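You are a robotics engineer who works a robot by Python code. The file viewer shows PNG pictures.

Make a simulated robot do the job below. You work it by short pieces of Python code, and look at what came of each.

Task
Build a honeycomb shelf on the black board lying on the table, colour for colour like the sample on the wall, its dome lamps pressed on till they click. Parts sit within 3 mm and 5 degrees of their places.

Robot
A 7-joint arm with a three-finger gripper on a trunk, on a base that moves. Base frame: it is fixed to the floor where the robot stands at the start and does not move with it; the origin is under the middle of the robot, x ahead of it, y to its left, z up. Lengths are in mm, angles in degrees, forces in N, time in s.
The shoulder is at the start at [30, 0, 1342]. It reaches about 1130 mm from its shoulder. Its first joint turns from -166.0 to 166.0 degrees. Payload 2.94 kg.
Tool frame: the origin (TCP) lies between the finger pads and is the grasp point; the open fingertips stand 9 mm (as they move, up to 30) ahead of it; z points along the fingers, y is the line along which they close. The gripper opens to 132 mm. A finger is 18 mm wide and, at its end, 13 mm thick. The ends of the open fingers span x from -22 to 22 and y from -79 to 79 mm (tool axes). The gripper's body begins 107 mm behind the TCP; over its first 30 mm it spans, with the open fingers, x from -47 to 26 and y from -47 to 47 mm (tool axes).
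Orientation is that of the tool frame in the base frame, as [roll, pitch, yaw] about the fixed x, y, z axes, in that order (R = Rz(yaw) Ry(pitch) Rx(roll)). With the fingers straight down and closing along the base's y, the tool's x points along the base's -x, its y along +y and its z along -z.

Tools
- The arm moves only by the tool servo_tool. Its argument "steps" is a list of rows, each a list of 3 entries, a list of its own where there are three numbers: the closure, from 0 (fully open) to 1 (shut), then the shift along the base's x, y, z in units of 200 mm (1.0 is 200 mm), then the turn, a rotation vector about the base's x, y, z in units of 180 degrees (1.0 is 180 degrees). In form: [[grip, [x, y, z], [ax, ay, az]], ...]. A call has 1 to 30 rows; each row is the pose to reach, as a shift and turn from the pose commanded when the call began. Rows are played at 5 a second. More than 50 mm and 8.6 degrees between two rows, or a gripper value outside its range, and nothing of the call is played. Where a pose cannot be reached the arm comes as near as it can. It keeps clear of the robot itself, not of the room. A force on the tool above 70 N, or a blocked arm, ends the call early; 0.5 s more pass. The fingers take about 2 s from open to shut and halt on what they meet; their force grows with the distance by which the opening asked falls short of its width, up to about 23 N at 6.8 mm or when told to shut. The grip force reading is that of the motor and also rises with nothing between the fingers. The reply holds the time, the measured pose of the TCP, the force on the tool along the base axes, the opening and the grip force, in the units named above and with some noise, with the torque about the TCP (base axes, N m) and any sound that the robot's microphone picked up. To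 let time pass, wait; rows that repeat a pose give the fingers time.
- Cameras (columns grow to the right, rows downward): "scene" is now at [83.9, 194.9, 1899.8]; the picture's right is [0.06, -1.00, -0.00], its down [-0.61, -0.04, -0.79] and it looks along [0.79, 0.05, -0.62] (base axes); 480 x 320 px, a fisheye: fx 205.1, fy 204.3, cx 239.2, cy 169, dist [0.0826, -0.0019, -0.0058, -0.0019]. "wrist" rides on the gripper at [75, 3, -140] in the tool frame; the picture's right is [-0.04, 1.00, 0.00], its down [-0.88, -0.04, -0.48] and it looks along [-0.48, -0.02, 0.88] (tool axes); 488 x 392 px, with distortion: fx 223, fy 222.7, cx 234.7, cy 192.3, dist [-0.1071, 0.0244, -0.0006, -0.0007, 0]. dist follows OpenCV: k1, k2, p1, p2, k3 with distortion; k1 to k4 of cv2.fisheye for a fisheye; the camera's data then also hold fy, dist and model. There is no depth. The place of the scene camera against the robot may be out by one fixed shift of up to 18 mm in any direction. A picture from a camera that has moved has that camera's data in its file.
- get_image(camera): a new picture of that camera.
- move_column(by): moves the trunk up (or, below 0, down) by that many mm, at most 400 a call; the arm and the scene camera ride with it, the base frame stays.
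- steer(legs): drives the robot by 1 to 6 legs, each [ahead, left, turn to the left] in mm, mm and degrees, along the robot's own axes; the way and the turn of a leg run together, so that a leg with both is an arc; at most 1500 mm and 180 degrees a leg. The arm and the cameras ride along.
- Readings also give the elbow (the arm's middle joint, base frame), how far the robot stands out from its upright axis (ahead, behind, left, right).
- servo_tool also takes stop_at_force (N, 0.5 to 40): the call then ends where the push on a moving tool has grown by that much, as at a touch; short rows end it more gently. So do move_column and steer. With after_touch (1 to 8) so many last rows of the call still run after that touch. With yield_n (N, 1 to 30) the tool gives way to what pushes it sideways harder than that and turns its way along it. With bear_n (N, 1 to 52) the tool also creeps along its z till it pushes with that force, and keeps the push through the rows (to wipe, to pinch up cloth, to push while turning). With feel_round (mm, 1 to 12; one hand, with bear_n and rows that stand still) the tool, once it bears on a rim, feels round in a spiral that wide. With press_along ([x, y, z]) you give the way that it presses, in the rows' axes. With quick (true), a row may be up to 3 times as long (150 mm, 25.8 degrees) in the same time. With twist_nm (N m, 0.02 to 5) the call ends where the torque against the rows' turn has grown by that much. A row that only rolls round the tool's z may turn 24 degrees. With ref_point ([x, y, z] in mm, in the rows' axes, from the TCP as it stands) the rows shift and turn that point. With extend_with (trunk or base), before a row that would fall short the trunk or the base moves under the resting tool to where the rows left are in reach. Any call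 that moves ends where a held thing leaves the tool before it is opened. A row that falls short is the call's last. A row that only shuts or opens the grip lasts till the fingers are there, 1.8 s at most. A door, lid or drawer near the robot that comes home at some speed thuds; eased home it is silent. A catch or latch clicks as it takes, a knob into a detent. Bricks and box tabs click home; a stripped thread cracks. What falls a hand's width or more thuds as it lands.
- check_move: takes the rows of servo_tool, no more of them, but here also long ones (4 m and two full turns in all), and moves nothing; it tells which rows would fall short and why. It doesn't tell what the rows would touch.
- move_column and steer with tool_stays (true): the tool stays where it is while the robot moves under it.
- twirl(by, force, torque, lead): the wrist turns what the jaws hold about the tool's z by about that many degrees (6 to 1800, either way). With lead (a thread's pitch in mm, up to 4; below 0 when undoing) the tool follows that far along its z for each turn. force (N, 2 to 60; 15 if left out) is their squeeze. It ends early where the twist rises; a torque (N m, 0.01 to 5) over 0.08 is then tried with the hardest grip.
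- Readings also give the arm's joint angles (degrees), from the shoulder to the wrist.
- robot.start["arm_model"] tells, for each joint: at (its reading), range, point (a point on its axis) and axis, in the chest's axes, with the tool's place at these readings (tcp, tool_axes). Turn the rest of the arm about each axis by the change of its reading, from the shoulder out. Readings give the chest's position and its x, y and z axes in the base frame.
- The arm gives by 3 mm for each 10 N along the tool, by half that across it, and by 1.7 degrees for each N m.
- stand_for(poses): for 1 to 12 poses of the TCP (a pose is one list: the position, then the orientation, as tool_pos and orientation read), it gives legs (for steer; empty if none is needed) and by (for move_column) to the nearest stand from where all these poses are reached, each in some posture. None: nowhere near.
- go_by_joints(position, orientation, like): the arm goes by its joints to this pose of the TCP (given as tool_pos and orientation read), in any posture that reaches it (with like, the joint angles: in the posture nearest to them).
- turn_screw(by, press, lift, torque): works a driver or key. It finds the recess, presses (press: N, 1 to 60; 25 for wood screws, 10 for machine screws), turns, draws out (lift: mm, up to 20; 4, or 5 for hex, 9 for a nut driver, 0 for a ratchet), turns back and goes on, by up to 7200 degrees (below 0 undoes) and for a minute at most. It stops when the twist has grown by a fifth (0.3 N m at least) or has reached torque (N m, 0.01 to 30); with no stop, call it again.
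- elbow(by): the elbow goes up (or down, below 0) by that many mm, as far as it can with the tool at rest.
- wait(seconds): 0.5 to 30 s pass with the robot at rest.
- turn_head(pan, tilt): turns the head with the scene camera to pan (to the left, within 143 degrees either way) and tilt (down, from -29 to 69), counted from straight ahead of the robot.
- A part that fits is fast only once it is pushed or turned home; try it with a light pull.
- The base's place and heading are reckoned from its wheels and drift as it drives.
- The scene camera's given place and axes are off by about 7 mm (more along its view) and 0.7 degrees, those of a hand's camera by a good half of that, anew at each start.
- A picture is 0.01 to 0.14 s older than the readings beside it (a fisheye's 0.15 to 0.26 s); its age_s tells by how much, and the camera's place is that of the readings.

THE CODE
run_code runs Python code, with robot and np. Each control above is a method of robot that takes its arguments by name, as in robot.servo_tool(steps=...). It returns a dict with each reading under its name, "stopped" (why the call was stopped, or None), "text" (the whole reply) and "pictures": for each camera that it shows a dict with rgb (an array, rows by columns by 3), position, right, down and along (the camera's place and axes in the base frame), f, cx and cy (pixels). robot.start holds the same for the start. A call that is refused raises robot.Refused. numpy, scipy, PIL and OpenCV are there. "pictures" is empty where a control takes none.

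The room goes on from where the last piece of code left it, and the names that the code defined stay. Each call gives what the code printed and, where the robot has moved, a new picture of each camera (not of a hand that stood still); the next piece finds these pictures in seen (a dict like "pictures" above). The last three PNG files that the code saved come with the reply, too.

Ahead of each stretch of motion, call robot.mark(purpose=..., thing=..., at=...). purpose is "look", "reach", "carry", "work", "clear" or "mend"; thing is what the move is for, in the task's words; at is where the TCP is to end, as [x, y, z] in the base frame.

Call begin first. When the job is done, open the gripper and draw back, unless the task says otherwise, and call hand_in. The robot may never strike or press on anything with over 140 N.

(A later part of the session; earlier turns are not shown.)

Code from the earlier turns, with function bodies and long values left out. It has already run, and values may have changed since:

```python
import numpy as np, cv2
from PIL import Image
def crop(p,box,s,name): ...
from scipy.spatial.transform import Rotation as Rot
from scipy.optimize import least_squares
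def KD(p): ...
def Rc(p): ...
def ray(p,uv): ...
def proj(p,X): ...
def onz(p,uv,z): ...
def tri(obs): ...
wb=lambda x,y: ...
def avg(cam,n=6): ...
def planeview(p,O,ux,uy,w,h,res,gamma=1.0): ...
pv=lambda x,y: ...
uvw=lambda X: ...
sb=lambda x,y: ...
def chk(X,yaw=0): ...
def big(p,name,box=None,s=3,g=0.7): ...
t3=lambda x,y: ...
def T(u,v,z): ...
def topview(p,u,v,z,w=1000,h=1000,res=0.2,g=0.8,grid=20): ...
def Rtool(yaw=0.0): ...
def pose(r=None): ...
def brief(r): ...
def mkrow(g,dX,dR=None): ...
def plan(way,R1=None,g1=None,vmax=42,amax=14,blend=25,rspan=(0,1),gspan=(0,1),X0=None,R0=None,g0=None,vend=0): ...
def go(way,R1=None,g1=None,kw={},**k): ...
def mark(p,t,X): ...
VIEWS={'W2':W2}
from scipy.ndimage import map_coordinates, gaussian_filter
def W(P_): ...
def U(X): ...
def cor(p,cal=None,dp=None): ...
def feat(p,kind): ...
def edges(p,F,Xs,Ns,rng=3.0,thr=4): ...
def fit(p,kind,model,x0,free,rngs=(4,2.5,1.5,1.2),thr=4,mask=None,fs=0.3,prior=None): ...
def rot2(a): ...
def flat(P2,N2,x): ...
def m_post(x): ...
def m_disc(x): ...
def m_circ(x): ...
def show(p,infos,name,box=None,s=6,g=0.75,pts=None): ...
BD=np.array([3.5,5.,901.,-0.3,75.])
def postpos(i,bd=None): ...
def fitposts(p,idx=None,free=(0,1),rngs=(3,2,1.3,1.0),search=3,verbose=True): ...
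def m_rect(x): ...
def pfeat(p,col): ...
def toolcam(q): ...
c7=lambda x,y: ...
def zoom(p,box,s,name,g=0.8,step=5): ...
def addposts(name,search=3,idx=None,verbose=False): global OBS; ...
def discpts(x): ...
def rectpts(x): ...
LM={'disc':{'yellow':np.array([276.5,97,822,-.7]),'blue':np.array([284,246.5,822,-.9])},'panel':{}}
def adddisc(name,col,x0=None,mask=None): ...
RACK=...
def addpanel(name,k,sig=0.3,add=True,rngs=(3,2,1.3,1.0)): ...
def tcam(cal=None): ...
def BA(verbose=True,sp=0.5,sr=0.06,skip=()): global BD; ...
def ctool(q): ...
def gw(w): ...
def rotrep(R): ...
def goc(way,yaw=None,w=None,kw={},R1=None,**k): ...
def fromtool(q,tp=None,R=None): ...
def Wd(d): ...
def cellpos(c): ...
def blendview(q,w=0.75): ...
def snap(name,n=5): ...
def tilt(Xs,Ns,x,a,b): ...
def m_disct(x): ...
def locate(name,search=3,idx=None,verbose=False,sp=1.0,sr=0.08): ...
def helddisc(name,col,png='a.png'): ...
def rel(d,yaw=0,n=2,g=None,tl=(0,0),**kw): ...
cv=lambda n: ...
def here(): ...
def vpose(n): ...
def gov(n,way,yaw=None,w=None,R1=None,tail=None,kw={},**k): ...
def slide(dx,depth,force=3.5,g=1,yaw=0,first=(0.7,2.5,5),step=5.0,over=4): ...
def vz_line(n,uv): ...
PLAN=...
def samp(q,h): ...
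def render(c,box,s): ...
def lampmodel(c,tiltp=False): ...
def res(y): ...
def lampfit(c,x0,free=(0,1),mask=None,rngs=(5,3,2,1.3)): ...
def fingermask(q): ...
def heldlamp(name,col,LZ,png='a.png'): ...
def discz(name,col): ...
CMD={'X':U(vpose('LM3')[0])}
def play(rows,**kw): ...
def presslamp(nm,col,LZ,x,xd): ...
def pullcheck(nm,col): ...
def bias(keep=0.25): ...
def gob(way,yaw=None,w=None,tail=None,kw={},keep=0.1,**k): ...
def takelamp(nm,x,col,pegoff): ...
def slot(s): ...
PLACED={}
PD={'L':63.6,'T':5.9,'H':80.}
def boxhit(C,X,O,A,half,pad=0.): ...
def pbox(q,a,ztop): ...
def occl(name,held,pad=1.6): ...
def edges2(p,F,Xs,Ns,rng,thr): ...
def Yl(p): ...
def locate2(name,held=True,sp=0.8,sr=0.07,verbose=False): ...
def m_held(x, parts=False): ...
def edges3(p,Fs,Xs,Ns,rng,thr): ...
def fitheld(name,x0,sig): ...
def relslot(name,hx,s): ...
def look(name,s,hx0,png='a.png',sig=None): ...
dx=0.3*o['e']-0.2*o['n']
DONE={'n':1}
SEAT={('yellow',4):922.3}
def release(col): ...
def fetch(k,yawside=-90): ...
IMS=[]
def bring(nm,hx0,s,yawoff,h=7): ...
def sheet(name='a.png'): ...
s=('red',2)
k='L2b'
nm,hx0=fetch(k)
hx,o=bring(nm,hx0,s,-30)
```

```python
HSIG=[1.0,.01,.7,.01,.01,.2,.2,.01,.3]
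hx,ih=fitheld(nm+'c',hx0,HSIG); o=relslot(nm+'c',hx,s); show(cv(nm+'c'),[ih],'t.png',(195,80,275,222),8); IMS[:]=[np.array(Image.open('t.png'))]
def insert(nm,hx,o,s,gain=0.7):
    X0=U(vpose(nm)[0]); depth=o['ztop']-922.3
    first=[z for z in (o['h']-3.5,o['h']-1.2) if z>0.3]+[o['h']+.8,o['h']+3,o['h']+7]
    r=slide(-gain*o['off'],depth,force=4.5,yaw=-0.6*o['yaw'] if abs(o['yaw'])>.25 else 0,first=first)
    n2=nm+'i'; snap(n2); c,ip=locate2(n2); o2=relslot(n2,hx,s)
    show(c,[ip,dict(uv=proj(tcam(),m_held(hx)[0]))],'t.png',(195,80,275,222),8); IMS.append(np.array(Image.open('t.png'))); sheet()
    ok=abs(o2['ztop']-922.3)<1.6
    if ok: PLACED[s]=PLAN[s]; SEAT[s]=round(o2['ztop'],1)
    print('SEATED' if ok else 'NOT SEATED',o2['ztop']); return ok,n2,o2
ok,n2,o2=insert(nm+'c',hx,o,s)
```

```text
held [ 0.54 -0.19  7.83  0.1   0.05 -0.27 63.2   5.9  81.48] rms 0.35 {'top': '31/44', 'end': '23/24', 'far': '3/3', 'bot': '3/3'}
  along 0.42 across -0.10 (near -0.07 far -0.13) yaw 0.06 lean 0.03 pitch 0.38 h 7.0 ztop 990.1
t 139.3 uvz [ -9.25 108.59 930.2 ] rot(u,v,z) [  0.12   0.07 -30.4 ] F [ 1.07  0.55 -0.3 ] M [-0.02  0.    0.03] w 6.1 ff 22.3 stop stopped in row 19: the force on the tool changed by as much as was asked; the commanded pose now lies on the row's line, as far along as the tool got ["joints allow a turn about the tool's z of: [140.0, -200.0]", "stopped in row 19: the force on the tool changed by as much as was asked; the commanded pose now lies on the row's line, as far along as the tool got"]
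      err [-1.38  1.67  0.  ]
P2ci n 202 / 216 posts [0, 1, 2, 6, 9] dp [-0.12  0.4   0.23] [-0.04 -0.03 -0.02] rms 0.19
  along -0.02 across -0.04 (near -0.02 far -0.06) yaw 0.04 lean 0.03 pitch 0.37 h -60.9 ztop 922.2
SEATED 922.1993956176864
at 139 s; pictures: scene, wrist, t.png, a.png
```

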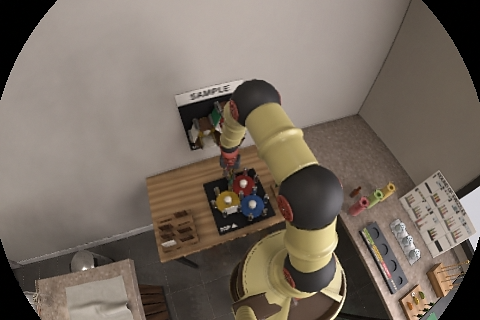

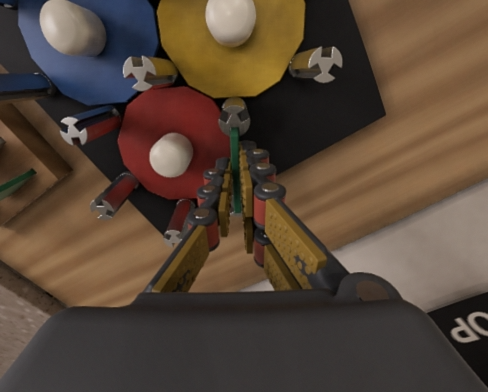

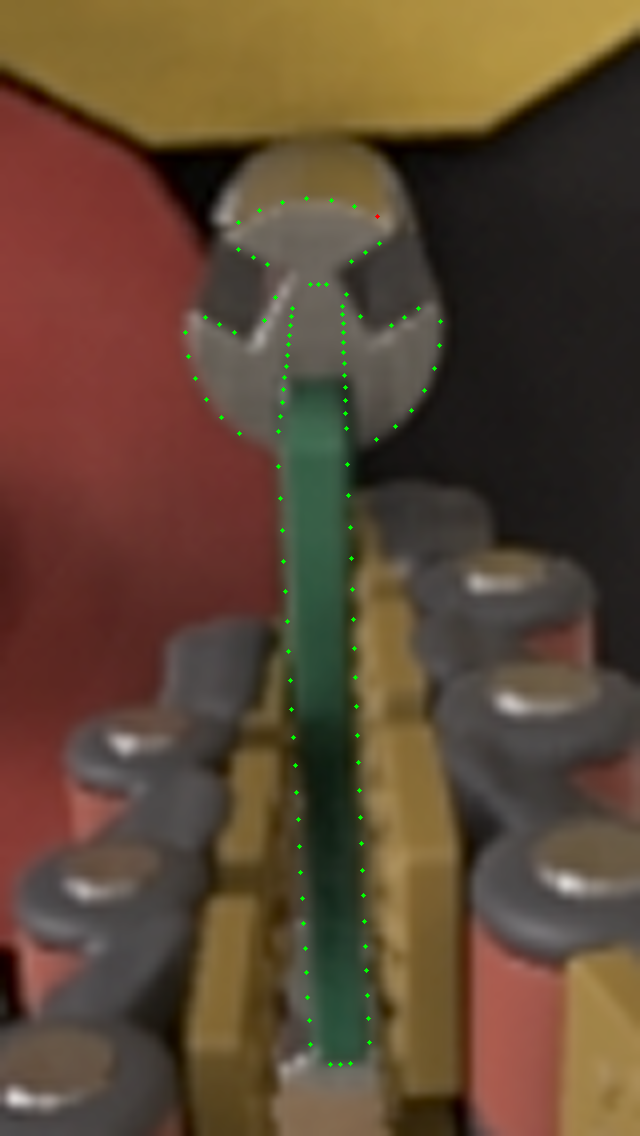

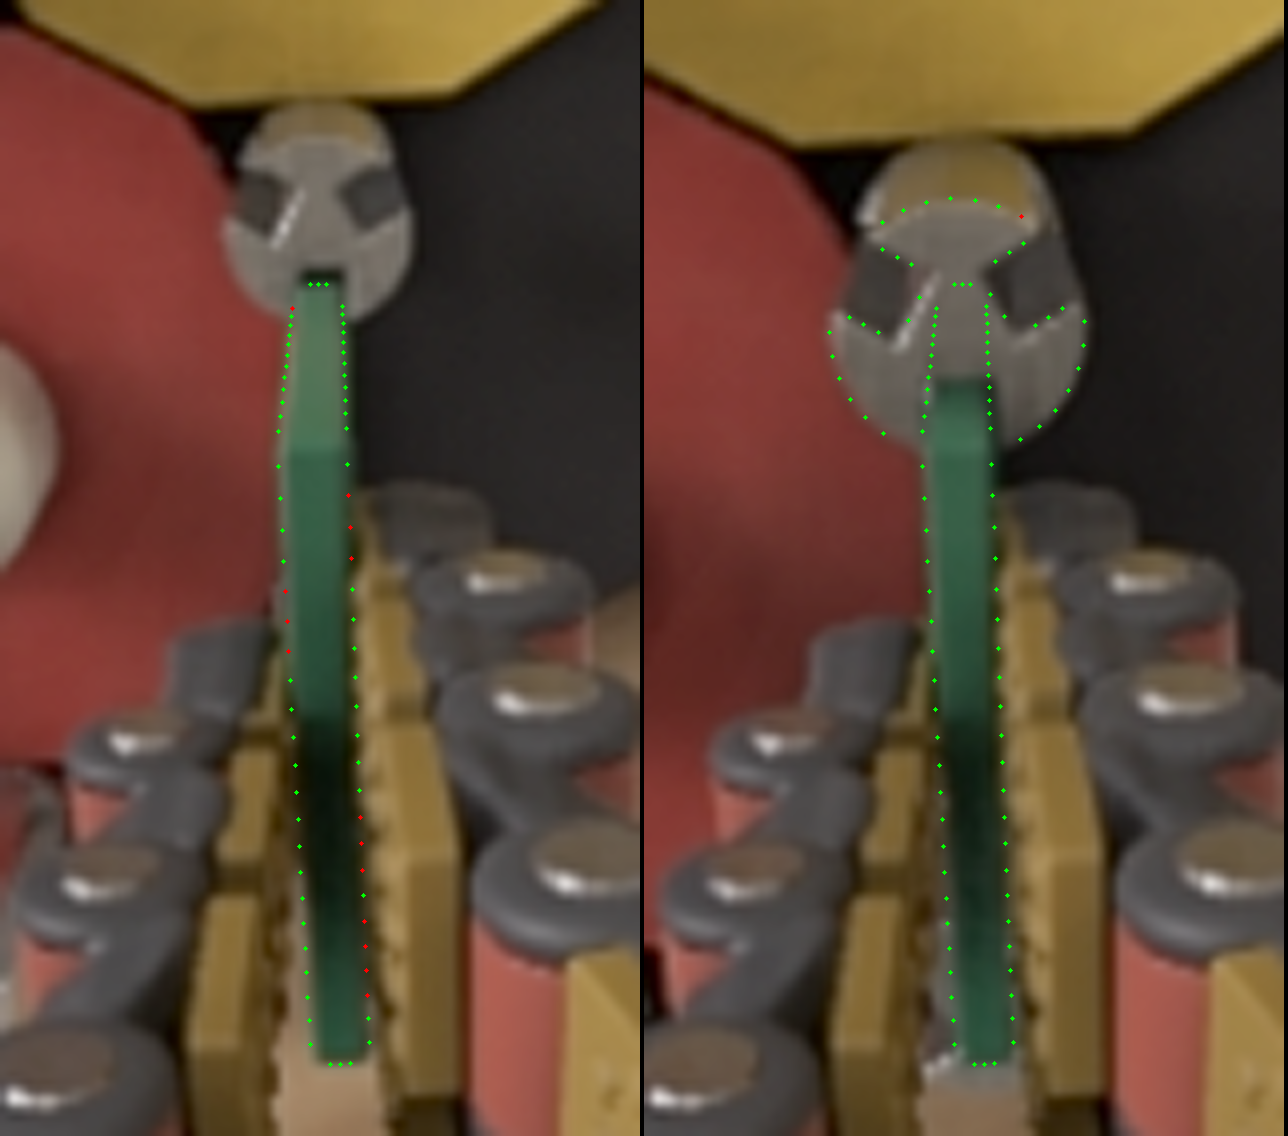

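```python
def place(nm,hx,o,s):
    n=nm+'c'
    for j,suf in enumerate('def'):
        lim=0.75 if j==0 else 0.95
        if abs(o['across'])<lim and abs(o['along'])<1.4 and abs(o['yaw'])<0.7: break
        rel([*(-0.7*o['off']),min(0,3.5-o['h'])],-o['yaw'] if abs(o['yaw'])>.3 else 0,n=2)
        n=nm+suf; hx,o=look(n,s,hx,'t.png'); IMS.append(np.array(Image.open('t.png')))
    return (*insert(n,hx,o,s),hx)
import os
def dopanel(prev,k,s,yawoff,side=-90):
    assert PLAN[s]==RACK[k][0] and s not in PLACED
    if prev: release(prev)
    nm,hx0=fetch(k,side); hx0[1]=-.12
    hx,o=bring(nm,hx0,s,yawoff); res=place(nm,hx,o,s); os.remove('t.png'); return res
ok,n2,o2,hx=dopanel('green','L3b',('red',1),-90)
```

```text
t 140.3 uvz [ -9.51 108.34 930.6 ] rot(u,v,z) [ -0.   -0.  -30.4] F [1.21 0.72 0.1 ] M [-0.02  0.    0.03] w 20.8 ff 0.0 stop None ['mean force: [-0.06, -0.25, -0.09]', "joints allow a turn about the tool's z of: [140.0, -200.0]"]
      err [-1.66  1.44  0.39]
t 143.4 uvz [-318.18   18.11  950.5 ] rot(u,v,z) [  0.23  -0.24 -90.9 ] F [ 0.17 -0.15 -0.1 ] M [-0.02  0.03 -0.01] w 20.8 ff 0.0 stop None ["joints allow a turn about the tool's z of: [40.0, -300.0]"]
      err [0.48 1.32 0.84]
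t 146.1 uvz [-319.74   17.26  914.5 ] rot(u,v,z) [ -0.15   0.32 -91.  ] F [ 0.88  1.02 -0.7 ] M [ 0.08 -0.03  0.  ] w 6.1 ff 22.2 stop None ["joints allow a turn about the tool's z of: [40.0, -300.0]"]
      err [-0.83  0.81  1.36]
  panel in tool by rack [-0.11  0.76  9.07]
t 150.5 uvz [ 44.13 140.16 997.9 ] rot(u,v,z) [ -0.  -0. -91.] F [ 0.82 -0.83 -0.1 ] M [-0.02 -0.01  0.  ] w 6.1 ff 23.0 stop None ["joints allow a turn about the tool's z of: [80.0, -260.0]"]
      err [-3.26  0.87 -0.87]
P3c n 323 / 325 posts [0, 1, 4, 5, 6, 8, 9, 10, 11, 12] dp [ 0.67 -0.6   0.39] [0.05 0.02 0.01] rms 0.18
  held [ 0.42 -0.11  9.23  0.1   0.05  0.03 63.27  5.9  81.56] rms 0.37 {'top': '35/44', 'end': '20/24', 'far': '3/3', 'bot': '3/3'}
  along 2.32 across 1.03 (near 0.79 far 1.27) yaw -0.44 lean -0.01 pitch -0.05 h 5.6 ztop 988.8
t 151.1 uvz [ 47.89 141.58 996.4 ] rot(u,v,z) [  0.16  -0.16 -90.5 ] F [ 0.37  0.63 -0.3 ] M [-0.02 -0.   -0.04] w 6.1 ff 22.1 stop None ["joints allow a turn about the tool's z of: [80.0, -260.0]"]
      err [-1.33  1.94 -0.  ]
P3d n 318 / 318 posts [0, 1, 4, 5, 6, 8, 9, 10, 11, 12] dp [ 0.32 -0.05  0.42] [0.13 0.04 0.  ] rms 0.18
  held [ 0.49 -0.11  8.37  0.1   0.05  1.83 63.51  5.9  81.62] rms 0.35 {'top': '34/44', 'end': '15/24', 'far': '3/3', 'bot': '3/3'}
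  along 1.75 across -1.24 (near -1.21 far -1.28) yaw 0.06 lean -0.07 pitch -1.85 h 5.2 ztop 988.5
t 151.9 uvz [ 48.69 141.89 995.7 ] rot(u,v,z) [  0.16  -0.16 -90.5 ] F [-0.07 -0.29  0.1 ] M [ 0.   -0.02  0.  ] w 6.1 ff 22.2 stop None ["joints allow a turn about the tool's z of: [80.0, -260.0]"]
      err [-1.77  3.53  1.24]
P3e n 322 / 323 posts [0, 1, 5, 6, 8, 9, 10, 11, 12] dp [ 0.79 -0.58 -0.35] [0.13 0.04 0.06] rms 0.17
  held [ 0.91 -0.11  7.59  0.1   0.05  2.33 63.73  5.9  81.69] rms 0.38 {'top': '36/44', 'end': '17/24', 'far': '3/3', 'bot': '3/3'}
  along 1.68 across -1.45 (near -1.41 far -1.49) yaw 0.07 lean -0.06 pitch -2.36 h 4.7 ztop 988.0
t 152.7 uvz [ 48.81 141.14 992.4 ] rot(u,v,z) [  0.16  -0.16 -90.5 ] F [-0.51  0.03 -0.4 ] M [ 0.    0.   -0.02] w 6.1 ff 22.3 stop None ["joints allow a turn about the tool's z of: [80.0, -260.0]"]
      err [-2.45  3.39 -0.43]
P3f n 309 / 311 posts [0, 1, 5, 6, 8, 9, 10, 11, 12] dp [ 0.86 -1.04  0.34] [0.09 0.04 0.02] rms 0.17
  held [ 1.02 -0.1   7.41  0.1   0.05  2.47 63.85  5.9  81.74] rms 0.34 {'top': '35/44', 'end': '22/24', 'far': '3/3', 'bot': '3/3'}
  along 1.34 across 0.13 (near 0.18 far 0.08) yaw 0.08 lean -0.03 pitch -2.46 h 2.7 ztop 986.0
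t 154.2 uvz [ 51.   141.62 989.  ] rot(u,v,z) [  0.08  -0.24 -90.5 ] F [ 0.1  0.8 -1. ] M [-0.01  0.02  0.02] w 6.1 ff 22.2 stop stopped in row 5: the force on the tool changed by as much as was asked; the commanded pose now lies on the row's line, as far along as the tool got ["joints allow a turn about the tool's z of: [80.0, -260.0]", "stopped in row 5: the force on the tool changed by as much as was asked; the commanded pose now lies on the row's line, as far along as the tool got"]
      err [-1.83  3.6   0.  ]
P3fi n 308 / 309 posts [0, 1, 5, 6, 8, 9, 10, 11, 12] dp [ 0.83 -0.41  0.47] [0.11 0.01 0.01] rms 0.17
  along -0.16 across -0.66 (near -0.62 far -0.71) yaw 0.08 lean -0.12 pitch -2.46 h -1.1 ztop 982.2
NOT SEATED 982.2420100067251
at 154 s; pictures: scene, wrist
```

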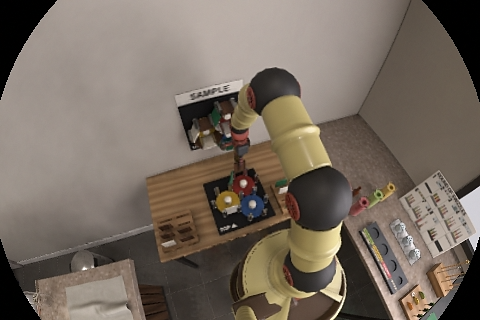

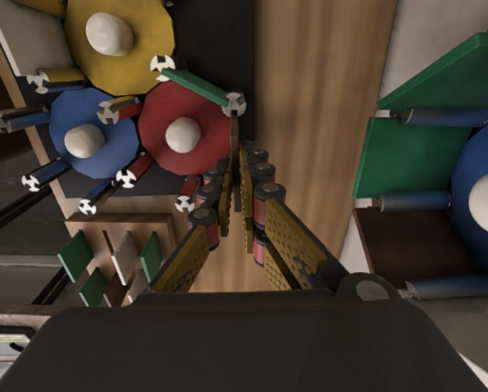

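```python
Image.fromarray(np.hstack([zoom(VIEWS[n],(215,85,255,222),8,None,0.55,10) for n in ('P3b','P3c','P3d','P3f','P3fi')])).save('a.png')
h3=np.array([0.42,-.11,9.23,.1,.05,.03,63.27,5.9,81.56]); o=relslot('P3fi',h3,('red',1))
```

```text
along -4.24 across -0.66 (near -0.61 far -0.71) yaw 0.09 lean -0.12 pitch -0.02 h -2.8 ztop 980.4
at 154 s; pictures: a.png
```

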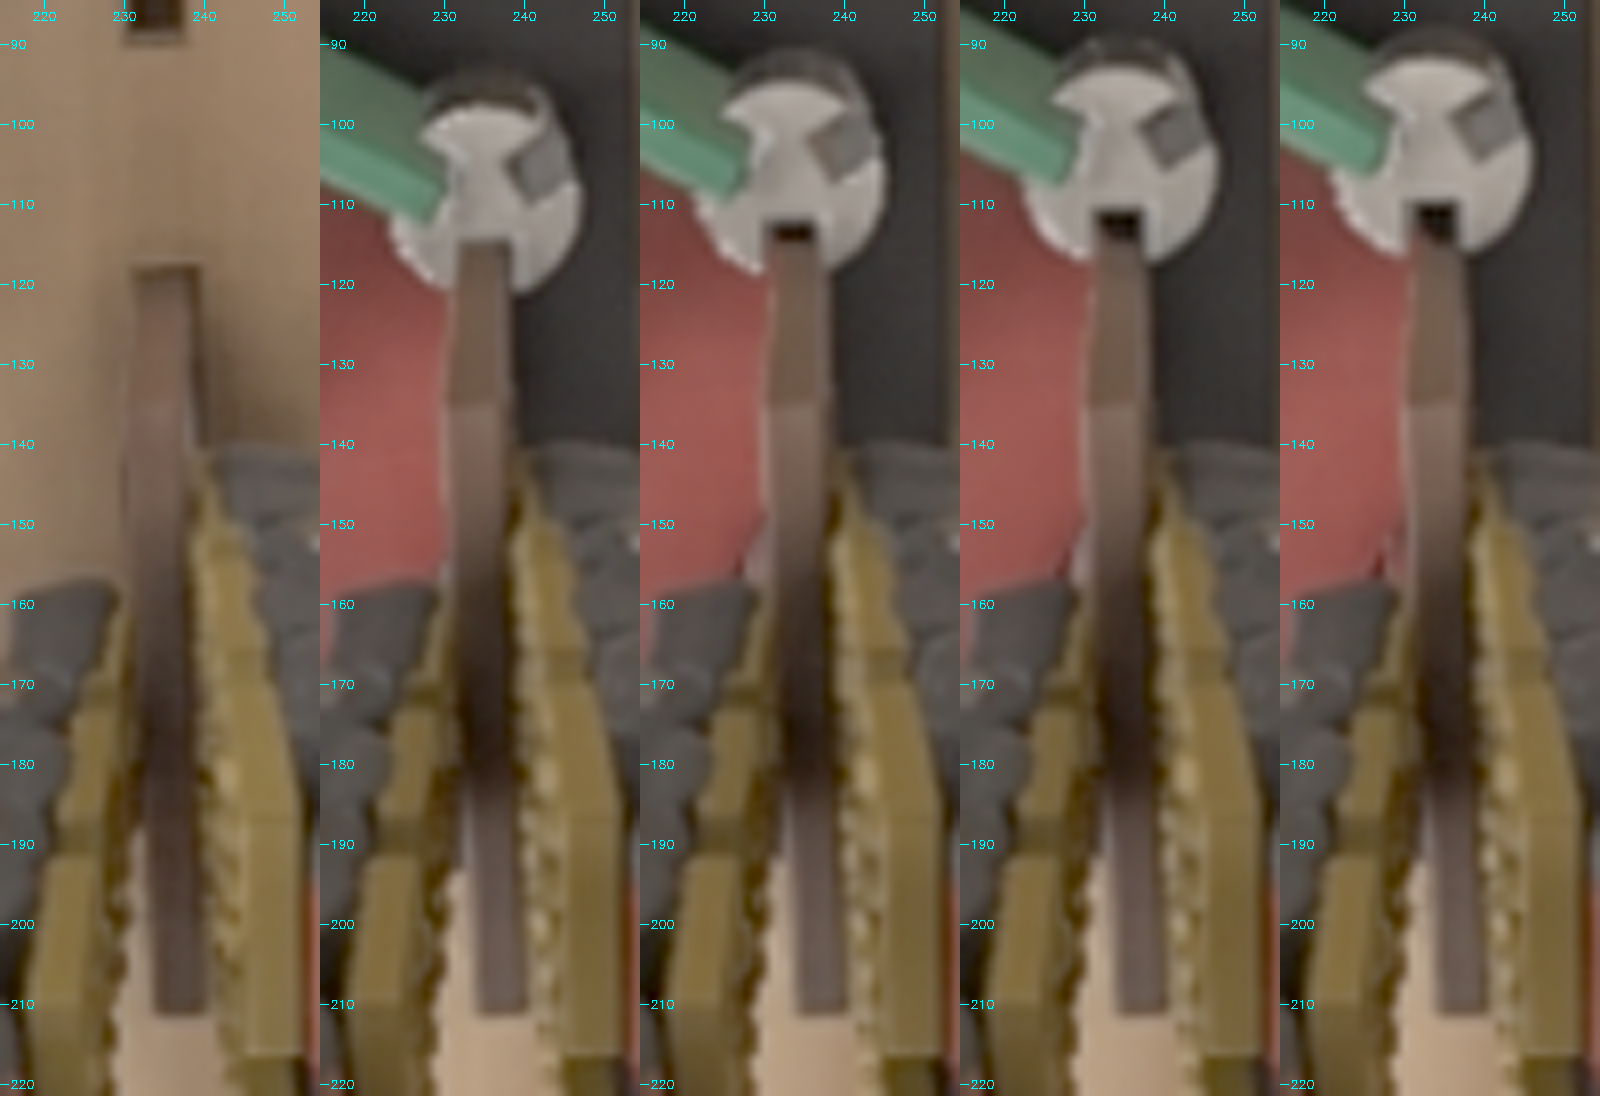

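```python
def profile(name):
    rows=np.arange(105,225,0.1); cols=233.85+(rows-137)*(236.9-233.85)/75.3; cols=np.where(rows<137,233.9,cols); out=[]
    for F in (Yl(VIEWS[name]),):
        out.append(np.mean([map_coordinates(F,[rows,cols+k],order=3) for k in (-1.5,-.75,0,.75,1.5)],0))
    return rows,out[0]
def edgerow(name,r0,rng):
    rows,p=profile(name); d=np.abs(p[10:]-p[:-10]); r=rows[5:-5]; k=np.abs(r-r0)<rng; i=np.argmax(np.where(k,d,0))
    m=(np.abs(r-r[i])<1.2); w=np.clip(d-0.5*d[i],0,None)*m; return (w*r).sum()/w.sum(),d[i]
tc=tcam()
def fromrows(rn,rf,La=62.1):
    f=lambda z:onz(tc,[(233.85,rn),(236.9,rf)],z)[:,0]; a=f(0);b=f(10); z=10*(La-(a[0]-a[1]))/((b[0]-b[1])-(a[0]-a[1])); return f(z).mean(),z
for n in ('P1b','P1c','P1d','P1f','P2b','P2c','P2ci','P3b','P3c','P3d','P3f','P3fi'):
    a=edgerow(n,136,3.5); b=edgerow(n,212.3,3); print(n,np.round(a,2),np.round(b,2),np.round(fromrows(a[0],b[0]),2))
import matplotlib; matplotlib.use('Agg')
```

```text
P1b [138.45   8.56] [213.54  55.12] [-1.45  8.37]
P1c [136.86   9.18] [212.6   29.22] [-0.23  7.93]
P1d [138.46   8.39] [212.59  30.89] [-2.09 10.7 ]
P1f [137.19  10.37] [213.62  13.99] [0.03 6.08]
P2b [136.46   3.92] [212.5   40.09] [0.16 7.48]
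P2c [135.92   9.2 ] [212.53  49.37] [0.78 6.52]
P2ci [136.25   6.89] [212.59  26.66] [0.45 6.94]
P3b [134.7    3.23] [211.67  36.83] [1.61 6.54]
P3c [135.29   8.37] [211.64  43.92] [0.94 7.57]
P3d [135.18   8.5 ] [211.63  41.09] [1.06 7.4 ]
P3f [135.22   8.55] [211.64  42.24] [1.02 7.45]
P3fi [135.09   9.18] [211.67  42.  ] [1.19 7.16]
Traceback (most recent call last):
  File "code74", line 15, in <module>
    import matplotlib; matplotlib.use('Agg')
    ^^^^^^^^^^^^^^^^^
ModuleNotFoundError: No module named 'matplotlib'
at 154 s; pictures: none, as the robot has not moved
```

```python
def inhand(names,col,pitch):
    rn=[];rf=[]
    for n in names:
        b=edgerow(n,212.3,3.2); rf.append(b[0])
        if col=='white':
            rows,p=profile(n); cur=(p[20:]+p[:-20])/2-p[10:-10]; r=rows[10:-10]; i=np.argmax(np.where(np.abs(r-(b[0]-76))<2.6,cur,-9)); rn.append((r[i],cur[i]))
        else: rn.append(edgerow(n,b[0]-76.2,2.6))
    rn=np.array(rn); a=(rn[:,0]*rn[:,1]**2).sum()/(rn[:,1]**2).sum(); x,z=fromrows(a,np.mean(rf))
    hx=np.array([x,-.12,z,.1,.05,pitch,63.1,5.9,80.]); Xs,Ns,tag=m_held(hx,True)
    print('  rows',rn.round(1).tolist(),np.round(rf,1),'x %.2f z %.2f'%(x,z),'bottom row expected %.1f'%proj(tc,Xs[tag=='bot'])[1,1]); return hx
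inhand(['P1b','P1c','P1d'],'white',0); inhand(['P2b','P2c'],'green',-.3); print(edgerow('P1c',115.8,1),edgerow('P2c',115,1),edgerow('P3f',114.8,1.2))
hx=inhand(['P3c','P3d','P3f'],'brown',0.1); s=('red',1); o=relslot('P3fi',hx,s); ZS=923.2; PD['H']=82.5
def look(name,s,hx):
    snap(name); c,ip=locate2(name); o=relslot(name,hx,s); overlay(name,ip,hx); return o
def overlay(name,ip,hx):
    Xs,Ns,tag=m_held(hx,True); Rh=Rot.from_euler('zxy',hx[3:6],degrees=True).as_matrix(); near=np.array([[31.05,l,0] for l in (-1,0,1)])@Rh.T+hx[:3]
    show(cv(name),[ip,dict(uv=proj(tc,np.vstack([Xs[tag!='top'],Xs[tag=='top'][::2],near])))],'/tmp/t.png',(205,82,265,220),6,g=.6); IMS.append(np.array(Image.open('/tmp/t.png'))); sheet()
mark('mend','brown panel',W([*slot(s)[0],931])); IMS[:]=[]
play([mkrow(1,Wd([0,0,2.5])),mkrow(1,Wd([*(-0.9*o['off']),3]))]); o=look('P3g',s,hx)
```

```text
rows [[137.6, 5.0], [137.8, 6.4], [137.6, 5.4]] [213.5 212.6 212.6] x -0.98 z 8.58 bottom row expected 116.4
  rows [[136.5, 3.9], [135.9, 9.2]] [212.5 212.5] x 0.68 z 6.69 bottom row expected 115.4
(np.float64(116.15981663789393), np.float64(54.86376027656866)) (np.float64(115.1296245046199), np.float64(31.219959389874116)) (np.float64(114.66338786220938), np.float64(15.000818250482327))
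  rows [[135.3, 8.4], [135.2, 8.5], [135.2, 8.5]] [211.6 211.6 211.6] x 1.01 z 7.47 bottom row expected 114.4
  along -3.55 across -0.65 (near -0.60 far -0.70) yaw 0.09 lean -0.12 pitch -0.09 h 0.5 ztop 982.2
t 155.1 uvz [ 48.81 139.49 990.7 ] rot(u,v,z) [  0.16  -0.16 -90.5 ] F [-0.73 -0.02  0.9 ] M [-0.   -0.01 -0.01] w 6.1 ff 22.2 stop None ["joints allow a turn about the tool's z of: [80.0, -260.0]"]
      err [-0.66  1.84 -1.14]
P3g n 308 / 309 posts [0, 1, 5, 6, 8, 9, 10, 11, 12] dp [ 0.51 -0.06  0.14] [0.2  0.02 0.04] rms 0.18
  along -1.22 across 1.22 (near 1.27 far 1.17) yaw 0.09 lean -0.04 pitch -0.10 h 2.1 ztop 983.7
at 155 s; pictures: scene, wrist, t.png, a.png
```

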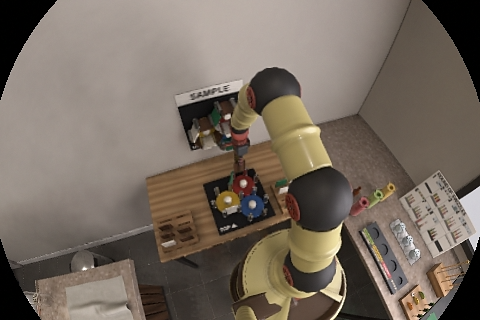

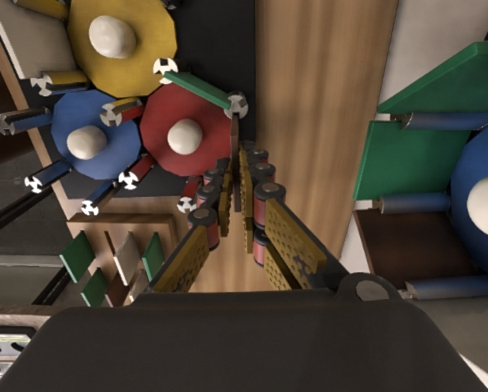

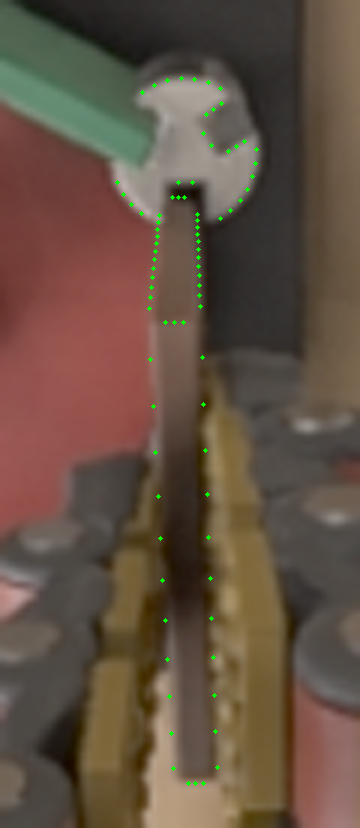

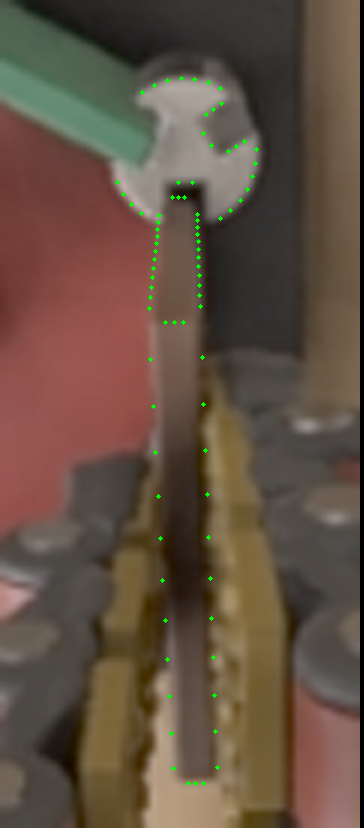

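```python
def insert(nm,hx,o,s,gain=0.75,force=4.5):
    depth=o['ztop']-ZS; h=o['h']
    first=([z for z in (h-3.5,h-1.2) if z>0.2] or [0.1])+[h+.8,h+3,h+7] if h>0 else [1,4,8]
    r=slide(-gain*o['off'],depth,force=force,yaw=-0.6*o['yaw'] if abs(o['yaw'])>.3 else 0,first=first)
    n2=nm+'i'; o2=look(n2,s,hx); ok=abs(o2['ztop']-ZS)<1.6
    if ok: PLACED[s]=PLAN[s]; SEAT[s]=round(o2['ztop'],1)
    print('SEATED' if ok else 'NOT SEATED',round(o2['ztop'],1)); return ok,n2,o2
mark('carry','brown panel',W([*slot(s)[0],931]))
ok,n2,o2=insert('P3g',hx,o,s)
```

```text
t 159.2 uvz [ 45.61 140.3  931.  ] rot(u,v,z) [  0.16  -0.16 -90.5 ] F [ 0.46  0.61 -0.3 ] M [-0.02 -0.   -0.02] w 6.1 ff 22.1 stop stopped in row 18: the force on the tool changed by as much as was asked; the commanded pose now lies on the row's line, as far along as the tool got ["joints allow a turn about the tool's z of: [80.0, -260.0]", "stopped in row 18: the force on the tool changed by as much as was asked; the commanded pose now lies on the row's line, as far along as the tool got"]
      err [-2.48  2.12  0.  ]
P3gi n 189 / 189 posts [0, 1, 8, 9, 10] dp [ 0.38 -0.3   0.17] [ 0.14 -0.02  0.01] rms 0.20
  along 1.55 across 0.25 (near 0.31 far 0.18) yaw 0.11 lean -0.02 pitch -0.04 h -57.5 ztop 924.1
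SEATED 924.1
at 159 s; pictures: scene, wrist, t.png, a.png
```

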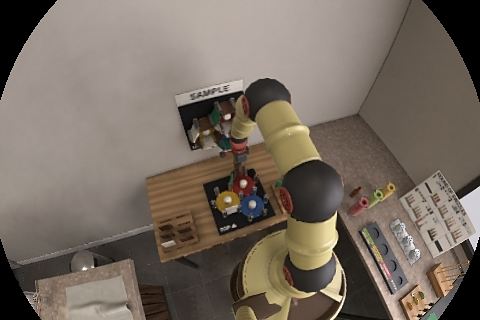

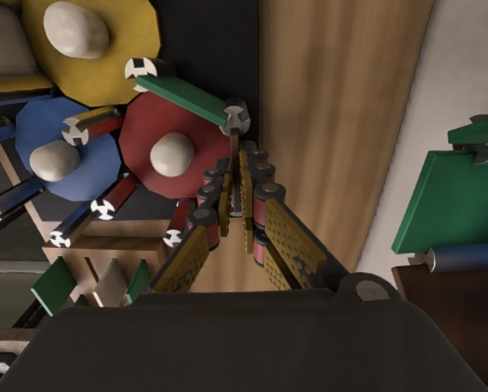

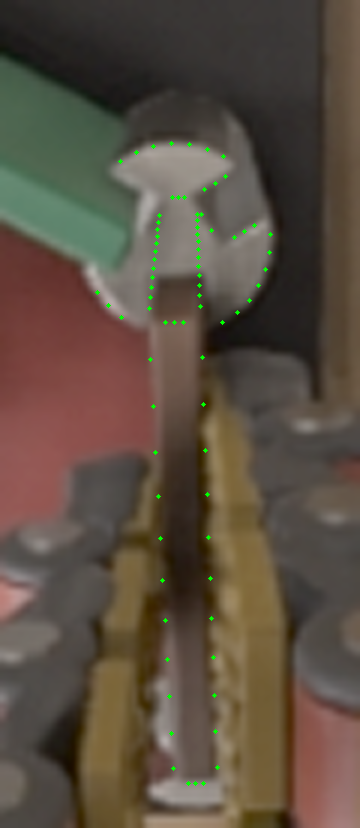

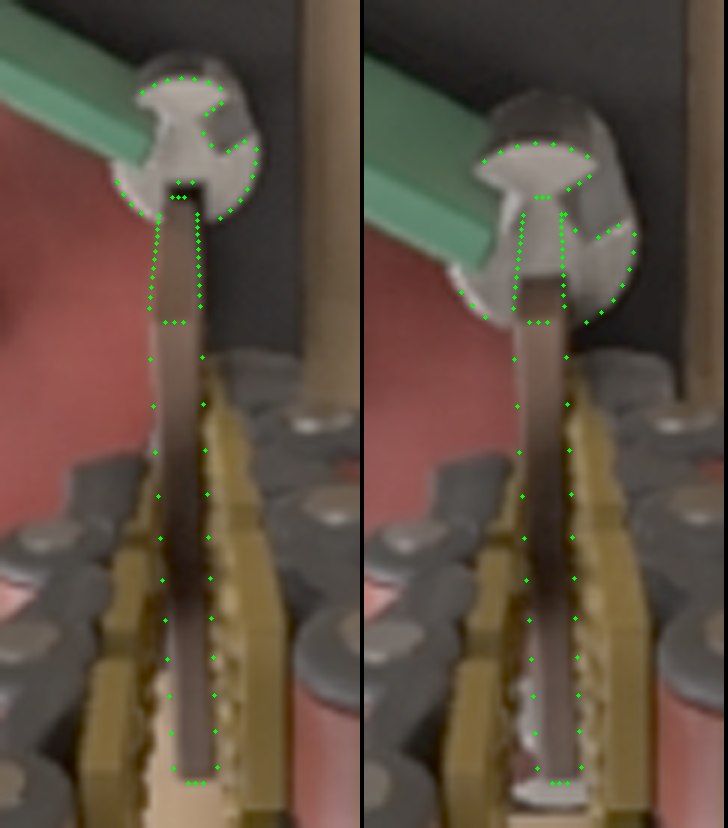

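```python
VE=[np.array(a) for a in [(-1.64,3.25),(-.83,2.1),(-1.57,1.93),(-2.6,.27),(-1,1.9),(-1,2.95),(-1.6,2.35),(-1,3.2),(-.15,1.8)]]
def look(name,s,hx):
    snap(name); c,ip=locate2(name); o=relslot(name,hx,s); overlay(name,ip,hx)
    e=(U(vpose(name)[0])-CMD['X'])[:2]; b=np.mean(VE[-12:],0)
    if o['h']>0.8: VE.append(e)
    o['dev']=e-b; o['aim']=-(o['off']-0.55*o['dev']); print('  dev',o['dev'],'off',o['off'],'aim',o['aim']); return o
def fetch(k,yawside=-90):
    DONE['n']+=1; nm='P%d'%DONE['n']; d=LM['panel'][k]; col=RACK[k][0]; u0=CMD['X']+bias()
    mark('reach',col+' panel',W([d[0],d[1],914]))
    gob([[u0[0],u0[1],978],[d[0],d[1],978],[d[0],d[1],950]],d[3]+yawside,22,blend=22,rspan=(.17,.93),gspan=(0,.5))
    q=snap(nm+'a',3); c=cor(q)
    Xs,Ns=m_rect(np.r_[d,63.2,5.8]); show(c,[dict(uv=proj(c,Xs))],'/tmp/t.png',(205,82,265,220),6,g=.6); IMS[:]=[np.array(Image.open('/tmp/t.png'))]
    r=gob([[d[0],d[1],932],[d[0],d[1],914]],d[3]+yawside,14,tail=1,vmax=16,amax=6,gspan=(.4,1))
    assert 5<r['gripper_width']<7.2,r['gripper_width']
    q=snap(nm+'b',4); t=q['Rb'].inv().apply(W(d[:3])-q['X']); print('  panel in tool by rack',t)
    e=(q['Rb']*Rtool(d[3]+yawside).inv()).as_rotvec(degrees=True); pitch=-(q['Rb'].inv().apply(e))[1]
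    hx=inhand([nm+'b'],col,pitch)
    if abs(hx[0]-t[0])>2.5 or abs(hx[2]-(t[2]-.9))>2.5: print('  rows doubtful'); hx[0]=t[0]; hx[2]=t[2]-.9
    return nm,hx
def bring(nm,hx0,s,yawoff,h=6.5):
    col=PLAN[s]; sp,sa=slot(s); yaw=yawoff+BD[3]; assert abs(((yaw-sa)%180)-90)<1
    c=sp-U(Rtool(yaw).apply([hx0[0],hx0[1],0])+W([0,0,0]))[:2]; u0=CMD['X']+bias(); zt=hx0[2]+hx0[8]
    c=c+bias(.1)[:2]-np.mean(VE[-12:],0)
    mark('carry',col+' panel',W([*c,ZS+hx0[2]]))
    gob([[u0[0],u0[1],948],[u0[0],u0[1],939+zt],[c[0],c[1],939+zt],[c[0],c[1],BD[2]+h+zt]],yaw,blend=18,amax=12,rspan=(.2,.88))
    snap(nm+'c'); hx=inhand([nm+'b',nm+'c'],col,hx0[5]); o=look(nm+'c',s,hx); return hx,o
def insert(nm,hx,o,s,force=4.5):
    depth=o['ztop']-ZS; h=o['h']
    first=([z for z in (h-3.5,h-1.2) if z>0.2] or [0.1])+[h+.8,h+3,h+7] if h>0 else [1,4,8]
    r=slide(o['aim'] if h>0.8 else -0.9*o['off'],depth,force=force,yaw=-0.7*o['yaw'] if abs(o['yaw'])>.3 else 0,first=first)
    n2=nm+'i'; o2=look(n2,s,hx); ok=abs(o2['ztop']-ZS)<1.6
    if ok: PLACED[s]=PLAN[s]; SEAT[s]=round(o2['ztop'],1)
    print('SEATED' if ok else 'NOT SEATED',round(o2['ztop'],1)); return ok,n2,o2
def start(prev,k,s,yawoff,side=-90):
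    assert PLAN[s]==RACK[k][0] and s not in PLACED
    if prev: release(prev)
    nm,hx0=fetch(k,side); hx,o=bring(nm,hx0,s,yawoff); return nm,hx,o
s=('yellow',1); nm,hx,o=start('brown','L2a',s,-90)
```

```text
t 160.2 uvz [ 45.49 139.81 930.6 ] rot(u,v,z) [  0.23  -0.24 -90.5 ] F [-0.07  0.95 -0.2 ] M [-0.03  0.01 -0.01] w 20.7 ff 0.1 stop None ['mean force: [0.21, 0.09, -0.2]', "joints allow a turn about the tool's z of: [80.0, -260.0]"]
      err [-2.62  1.82 -0.28]
t 163.9 uvz [-410.62  -26.38  948.3 ] rot(u,v,z) [  0.08  -0.08 -90.9 ] F [-0.31  0.39  0.2 ] M [ 0.   -0.06  0.02] w 20.7 ff 0.1 stop None ["joints allow a turn about the tool's z of: [30.0, -310.0]"]
      err [-1.56  0.11 -1.23]
t 166.0 uvz [-410.73  -24.8   913.7 ] rot(u,v,z) [ -0.16   0.   -90.8 ] F [-0.1   0.02  0.3 ] M [ 0.02 -0.03 -0.01] w 5.9 ff 22.4 stop None ["joints allow a turn about the tool's z of: [30.0, -310.0]"]
      err [-1.93  0.94 -0.94]
  panel in tool by rack [-0.07  0.54  7.77]
  rows [[137.3, 2.7]] [213.6] x -0.12 z 6.29 bottom row expected 116.1
t 169.7 uvz [-68.91  75.   993.4 ] rot(u,v,z) [  0.24   0.08 -90.9 ] F [-0.32 -0.44  0.4 ] M [-0.    0.02 -0.02] w 5.9 ff 22.2 stop None ["joints allow a turn about the tool's z of: [70.0, -270.0]"]
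      err [-3.23  0.09 -1.33]
  rows [[137.3, 2.7], [135.6, 4.2]] [213.6 213.5] x 1.15 z 4.53 bottom row expected 115.1
P4c n 247 / 251 posts [0, 2, 3, 4, 5, 6, 11, 12] dp [ 0.35 -0.42  0.46] [0.   0.01 0.02] rms 0.17
  along 2.53 across 2.35 (near 2.17 far 2.53) yaw -0.33 lean 0.12 pitch 0.23 h 8.1 ztop 989.8
  dev [-1.61 -2.52] off [-2.56 -2.32] aim [1.67 0.94]
at 170 s; pictures: scene, wrist, t.png, a.png
```

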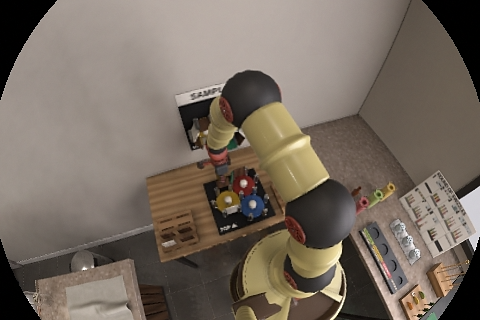

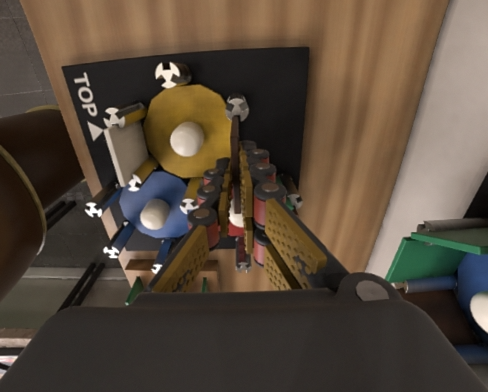

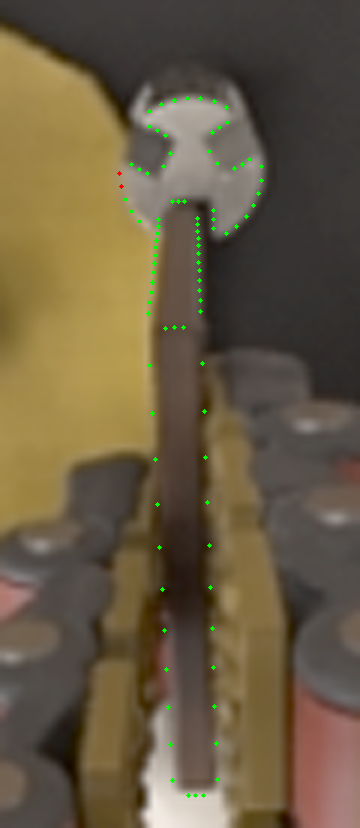

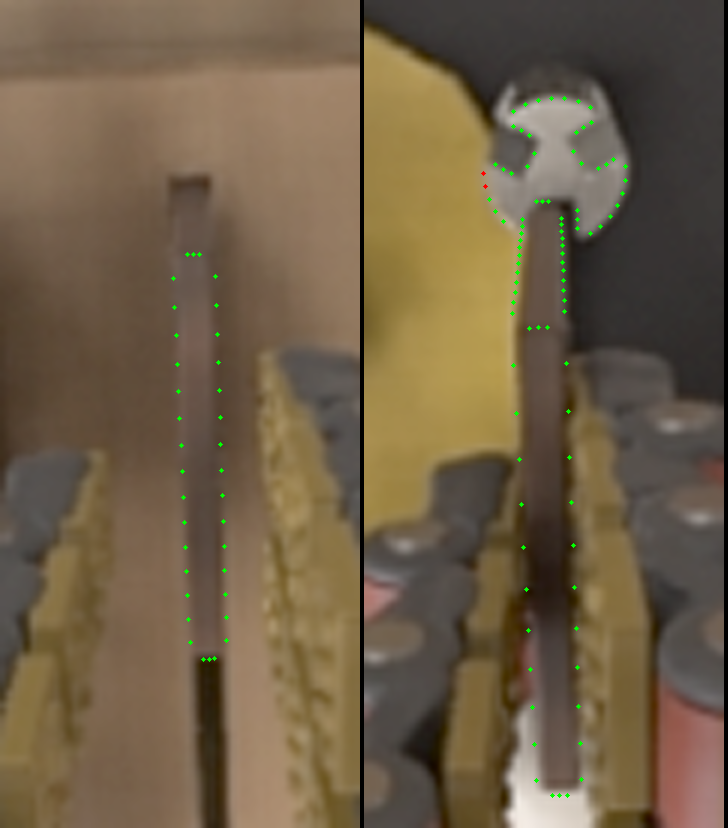

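```python
RP={}
def inhand(names,col,pitch):
    nm=names[0][:-1]; q=VIEWS[nm+'b']; t=RP.get(nm); rn=[];rf=[]
    for n in names: rf.append(edgerow(n,212.3,3.4))
    rf=np.array(rf); f_=(rf[:,0]*np.minimum(rf[:,1],40)**2).sum()/(np.minimum(rf[:,1],40)**2).sum()
    rows_=lambda y:proj(tc,[[y[0]+31.05,0,y[1]],[y[0]-31.05,0,y[1]]])[:,1]
    base=lambda y:[(y[0]-t[0])/.9,(y[1]-t[2]+.9)/1.0,(rows_(y)[1]-f_)/.3]
    y=least_squares(base,[t[0],t[2]]).x; r0=rows_(y)[0]
    for n in names:
        if col=='white':
            rows,p=profile(n); cur=(p[20:]+p[:-20])/2-p[10:-10]; r=rows[10:-10]; i=np.argmax(np.where(np.abs(r-r0)<2.2,cur,-9)); rn.append((r[i],cur[i]*1.6))
        else: rn.append(edgerow(n,r0,2.2))
    y=least_squares(lambda y:base(y)+[(rows_(y)[0]-a)/(.45 if b>6 else 1.6) for a,b in rn],y,loss='soft_l1').x
    hx=np.array([y[0],-.1,y[1],.1,.05,pitch,63.1,5.9,80.]); Xs,Ns,tag=m_held(hx,True)
    print('  rows',np.round(rn,1).tolist(),rf.round(1).tolist(),'x %.2f z %.2f'%tuple(y),'bottom row expected %.1f'%proj(tc,Xs[tag=='bot'])[1,1]); return hx
def fetch(k,yawside=-90):
    DONE['n']+=1; nm='P%d'%DONE['n']; d=LM['panel'][k]; col=RACK[k][0]; u0=CMD['X']+bias()
    mark('reach',col+' panel',W([d[0],d[1],914]))
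    gob([[u0[0],u0[1],978],[d[0],d[1],978],[d[0],d[1],950]],d[3]+yawside,22,blend=22,rspan=(.17,.93),gspan=(0,.5))
    q=snap(nm+'a',3); c=cor(q)
    Xs,Ns=m_rect(np.r_[d,63.2,5.8]); show(c,[dict(uv=proj(c,Xs))],'/tmp/t.png',(205,82,265,220),6,g=.6); IMS[:]=[np.array(Image.open('/tmp/t.png'))]
    r=gob([[d[0],d[1],932],[d[0],d[1],914]],d[3]+yawside,14,tail=1,vmax=16,amax=6,gspan=(.4,1))
    assert 5<r['gripper_width']<7.2,r['gripper_width']
    q=snap(nm+'b',4); t=q['Rb'].inv().apply(W(d[:3])-q['X']); print('  panel in tool by rack',t); RP[nm]=t
    e=(q['Rb']*Rtool(d[3]+yawside).inv()).as_rotvec(degrees=True); pitch=-(q['Rb'].inv().apply(e))[1]
    return nm,inhand([nm+'b'],col,pitch)
RP['P4']=np.array([-.07,.54,7.77]); hx=inhand(['P4b','P4c'],'brown',hx[5]); dev=o['dev']; o=relslot('P4c',hx,s); o['dev']=dev; o['aim']=-(o['off']-.55*dev); print(o['aim'])
def place(nm,hx,o,s):
    n=nm+'c'
    for j,suf in enumerate('de'):
        if abs(o['across'])<(0.9 if j==0 else 1.3) and abs(o['along'])<1.8 and abs(o['yaw'])<0.7: break
        rel([*o['aim'],min(0,3.2-o['h'])],-o['yaw'] if abs(o['yaw'])>.3 else 0,n=2)
        n=nm+suf; o=look(n,s,hx)
    return insert(n,hx,o,s)
ok,n2,o2=place(nm,hx,o,s)
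```

```text
rows [[137.3, 2.7], [135.5, 4.3]] [[213.6, 20.1], [213.5, 91.4]] x -0.13 z 6.55 bottom row expected 116.0
  along 1.24 across 2.33 (near 2.15 far 2.51) yaw -0.33 lean 0.12 pitch 0.23 h 6.1 ztop 987.7
[0.38 0.93]
t 170.4 uvz [-67.11  76.81 991.5 ] rot(u,v,z) [  0.16  -0.16 -90.4 ] F [-0.46 -1.02  0.3 ] M [-0.02 -0.   -0.03] w 5.9 ff 22.3 stop None ["joints allow a turn about the tool's z of: [70.0, -270.0]"]
      err [-2.89  1.36 -0.96]
P4d n 256 / 257 posts [0, 2, 3, 4, 5, 6, 11, 12] dp [ 0.93 -1.27  0.12] [ 0.   -0.02  0.04] rms 0.18
  along -0.06 across 1.20 (near 1.26 far 1.14) yaw 0.11 lean -0.03 pitch 0.24 h 3.2 ztop 984.9
  dev [-0.53 -1.86] off [ 0.04 -1.2 ] aim [-0.33  0.18]
t 174.8 uvz [-66.55  77.39 929.1 ] rot(u,v,z) [  0.16  -0.16 -90.4 ] F [-0.8  0.1 -0.5] M [ 0.01 -0.03  0.  ] w 5.9 ff 22.5 stop stopped in row 19: the force on the tool changed by as much as was asked; the commanded pose now lies on the row's line, as far along as the tool got ["joints allow a turn about the tool's z of: [70.0, -270.0]", "stopped in row 19: the force on the tool changed by as much as was asked; the commanded pose now lies on the row's line, as far along as the tool got"]
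      err [-1.69  2.03  0.  ]
P4di n 181 / 185 posts [2, 3, 4, 5, 11] dp [ 0.13 -0.37  0.2 ] [ 0.07  0.   -0.04] rms 0.19
  along -0.15 across -0.54 (near -0.47 far -0.61) yaw 0.13 lean -0.04 pitch 0.28 h -58.2 ztop 923.4
  dev [-0.09 -0.11] off [0.15 0.54] aim [-0.2  -0.59]
SEATED 923.4
at 175 s; pictures: scene, wrist, t.png, a.png
```

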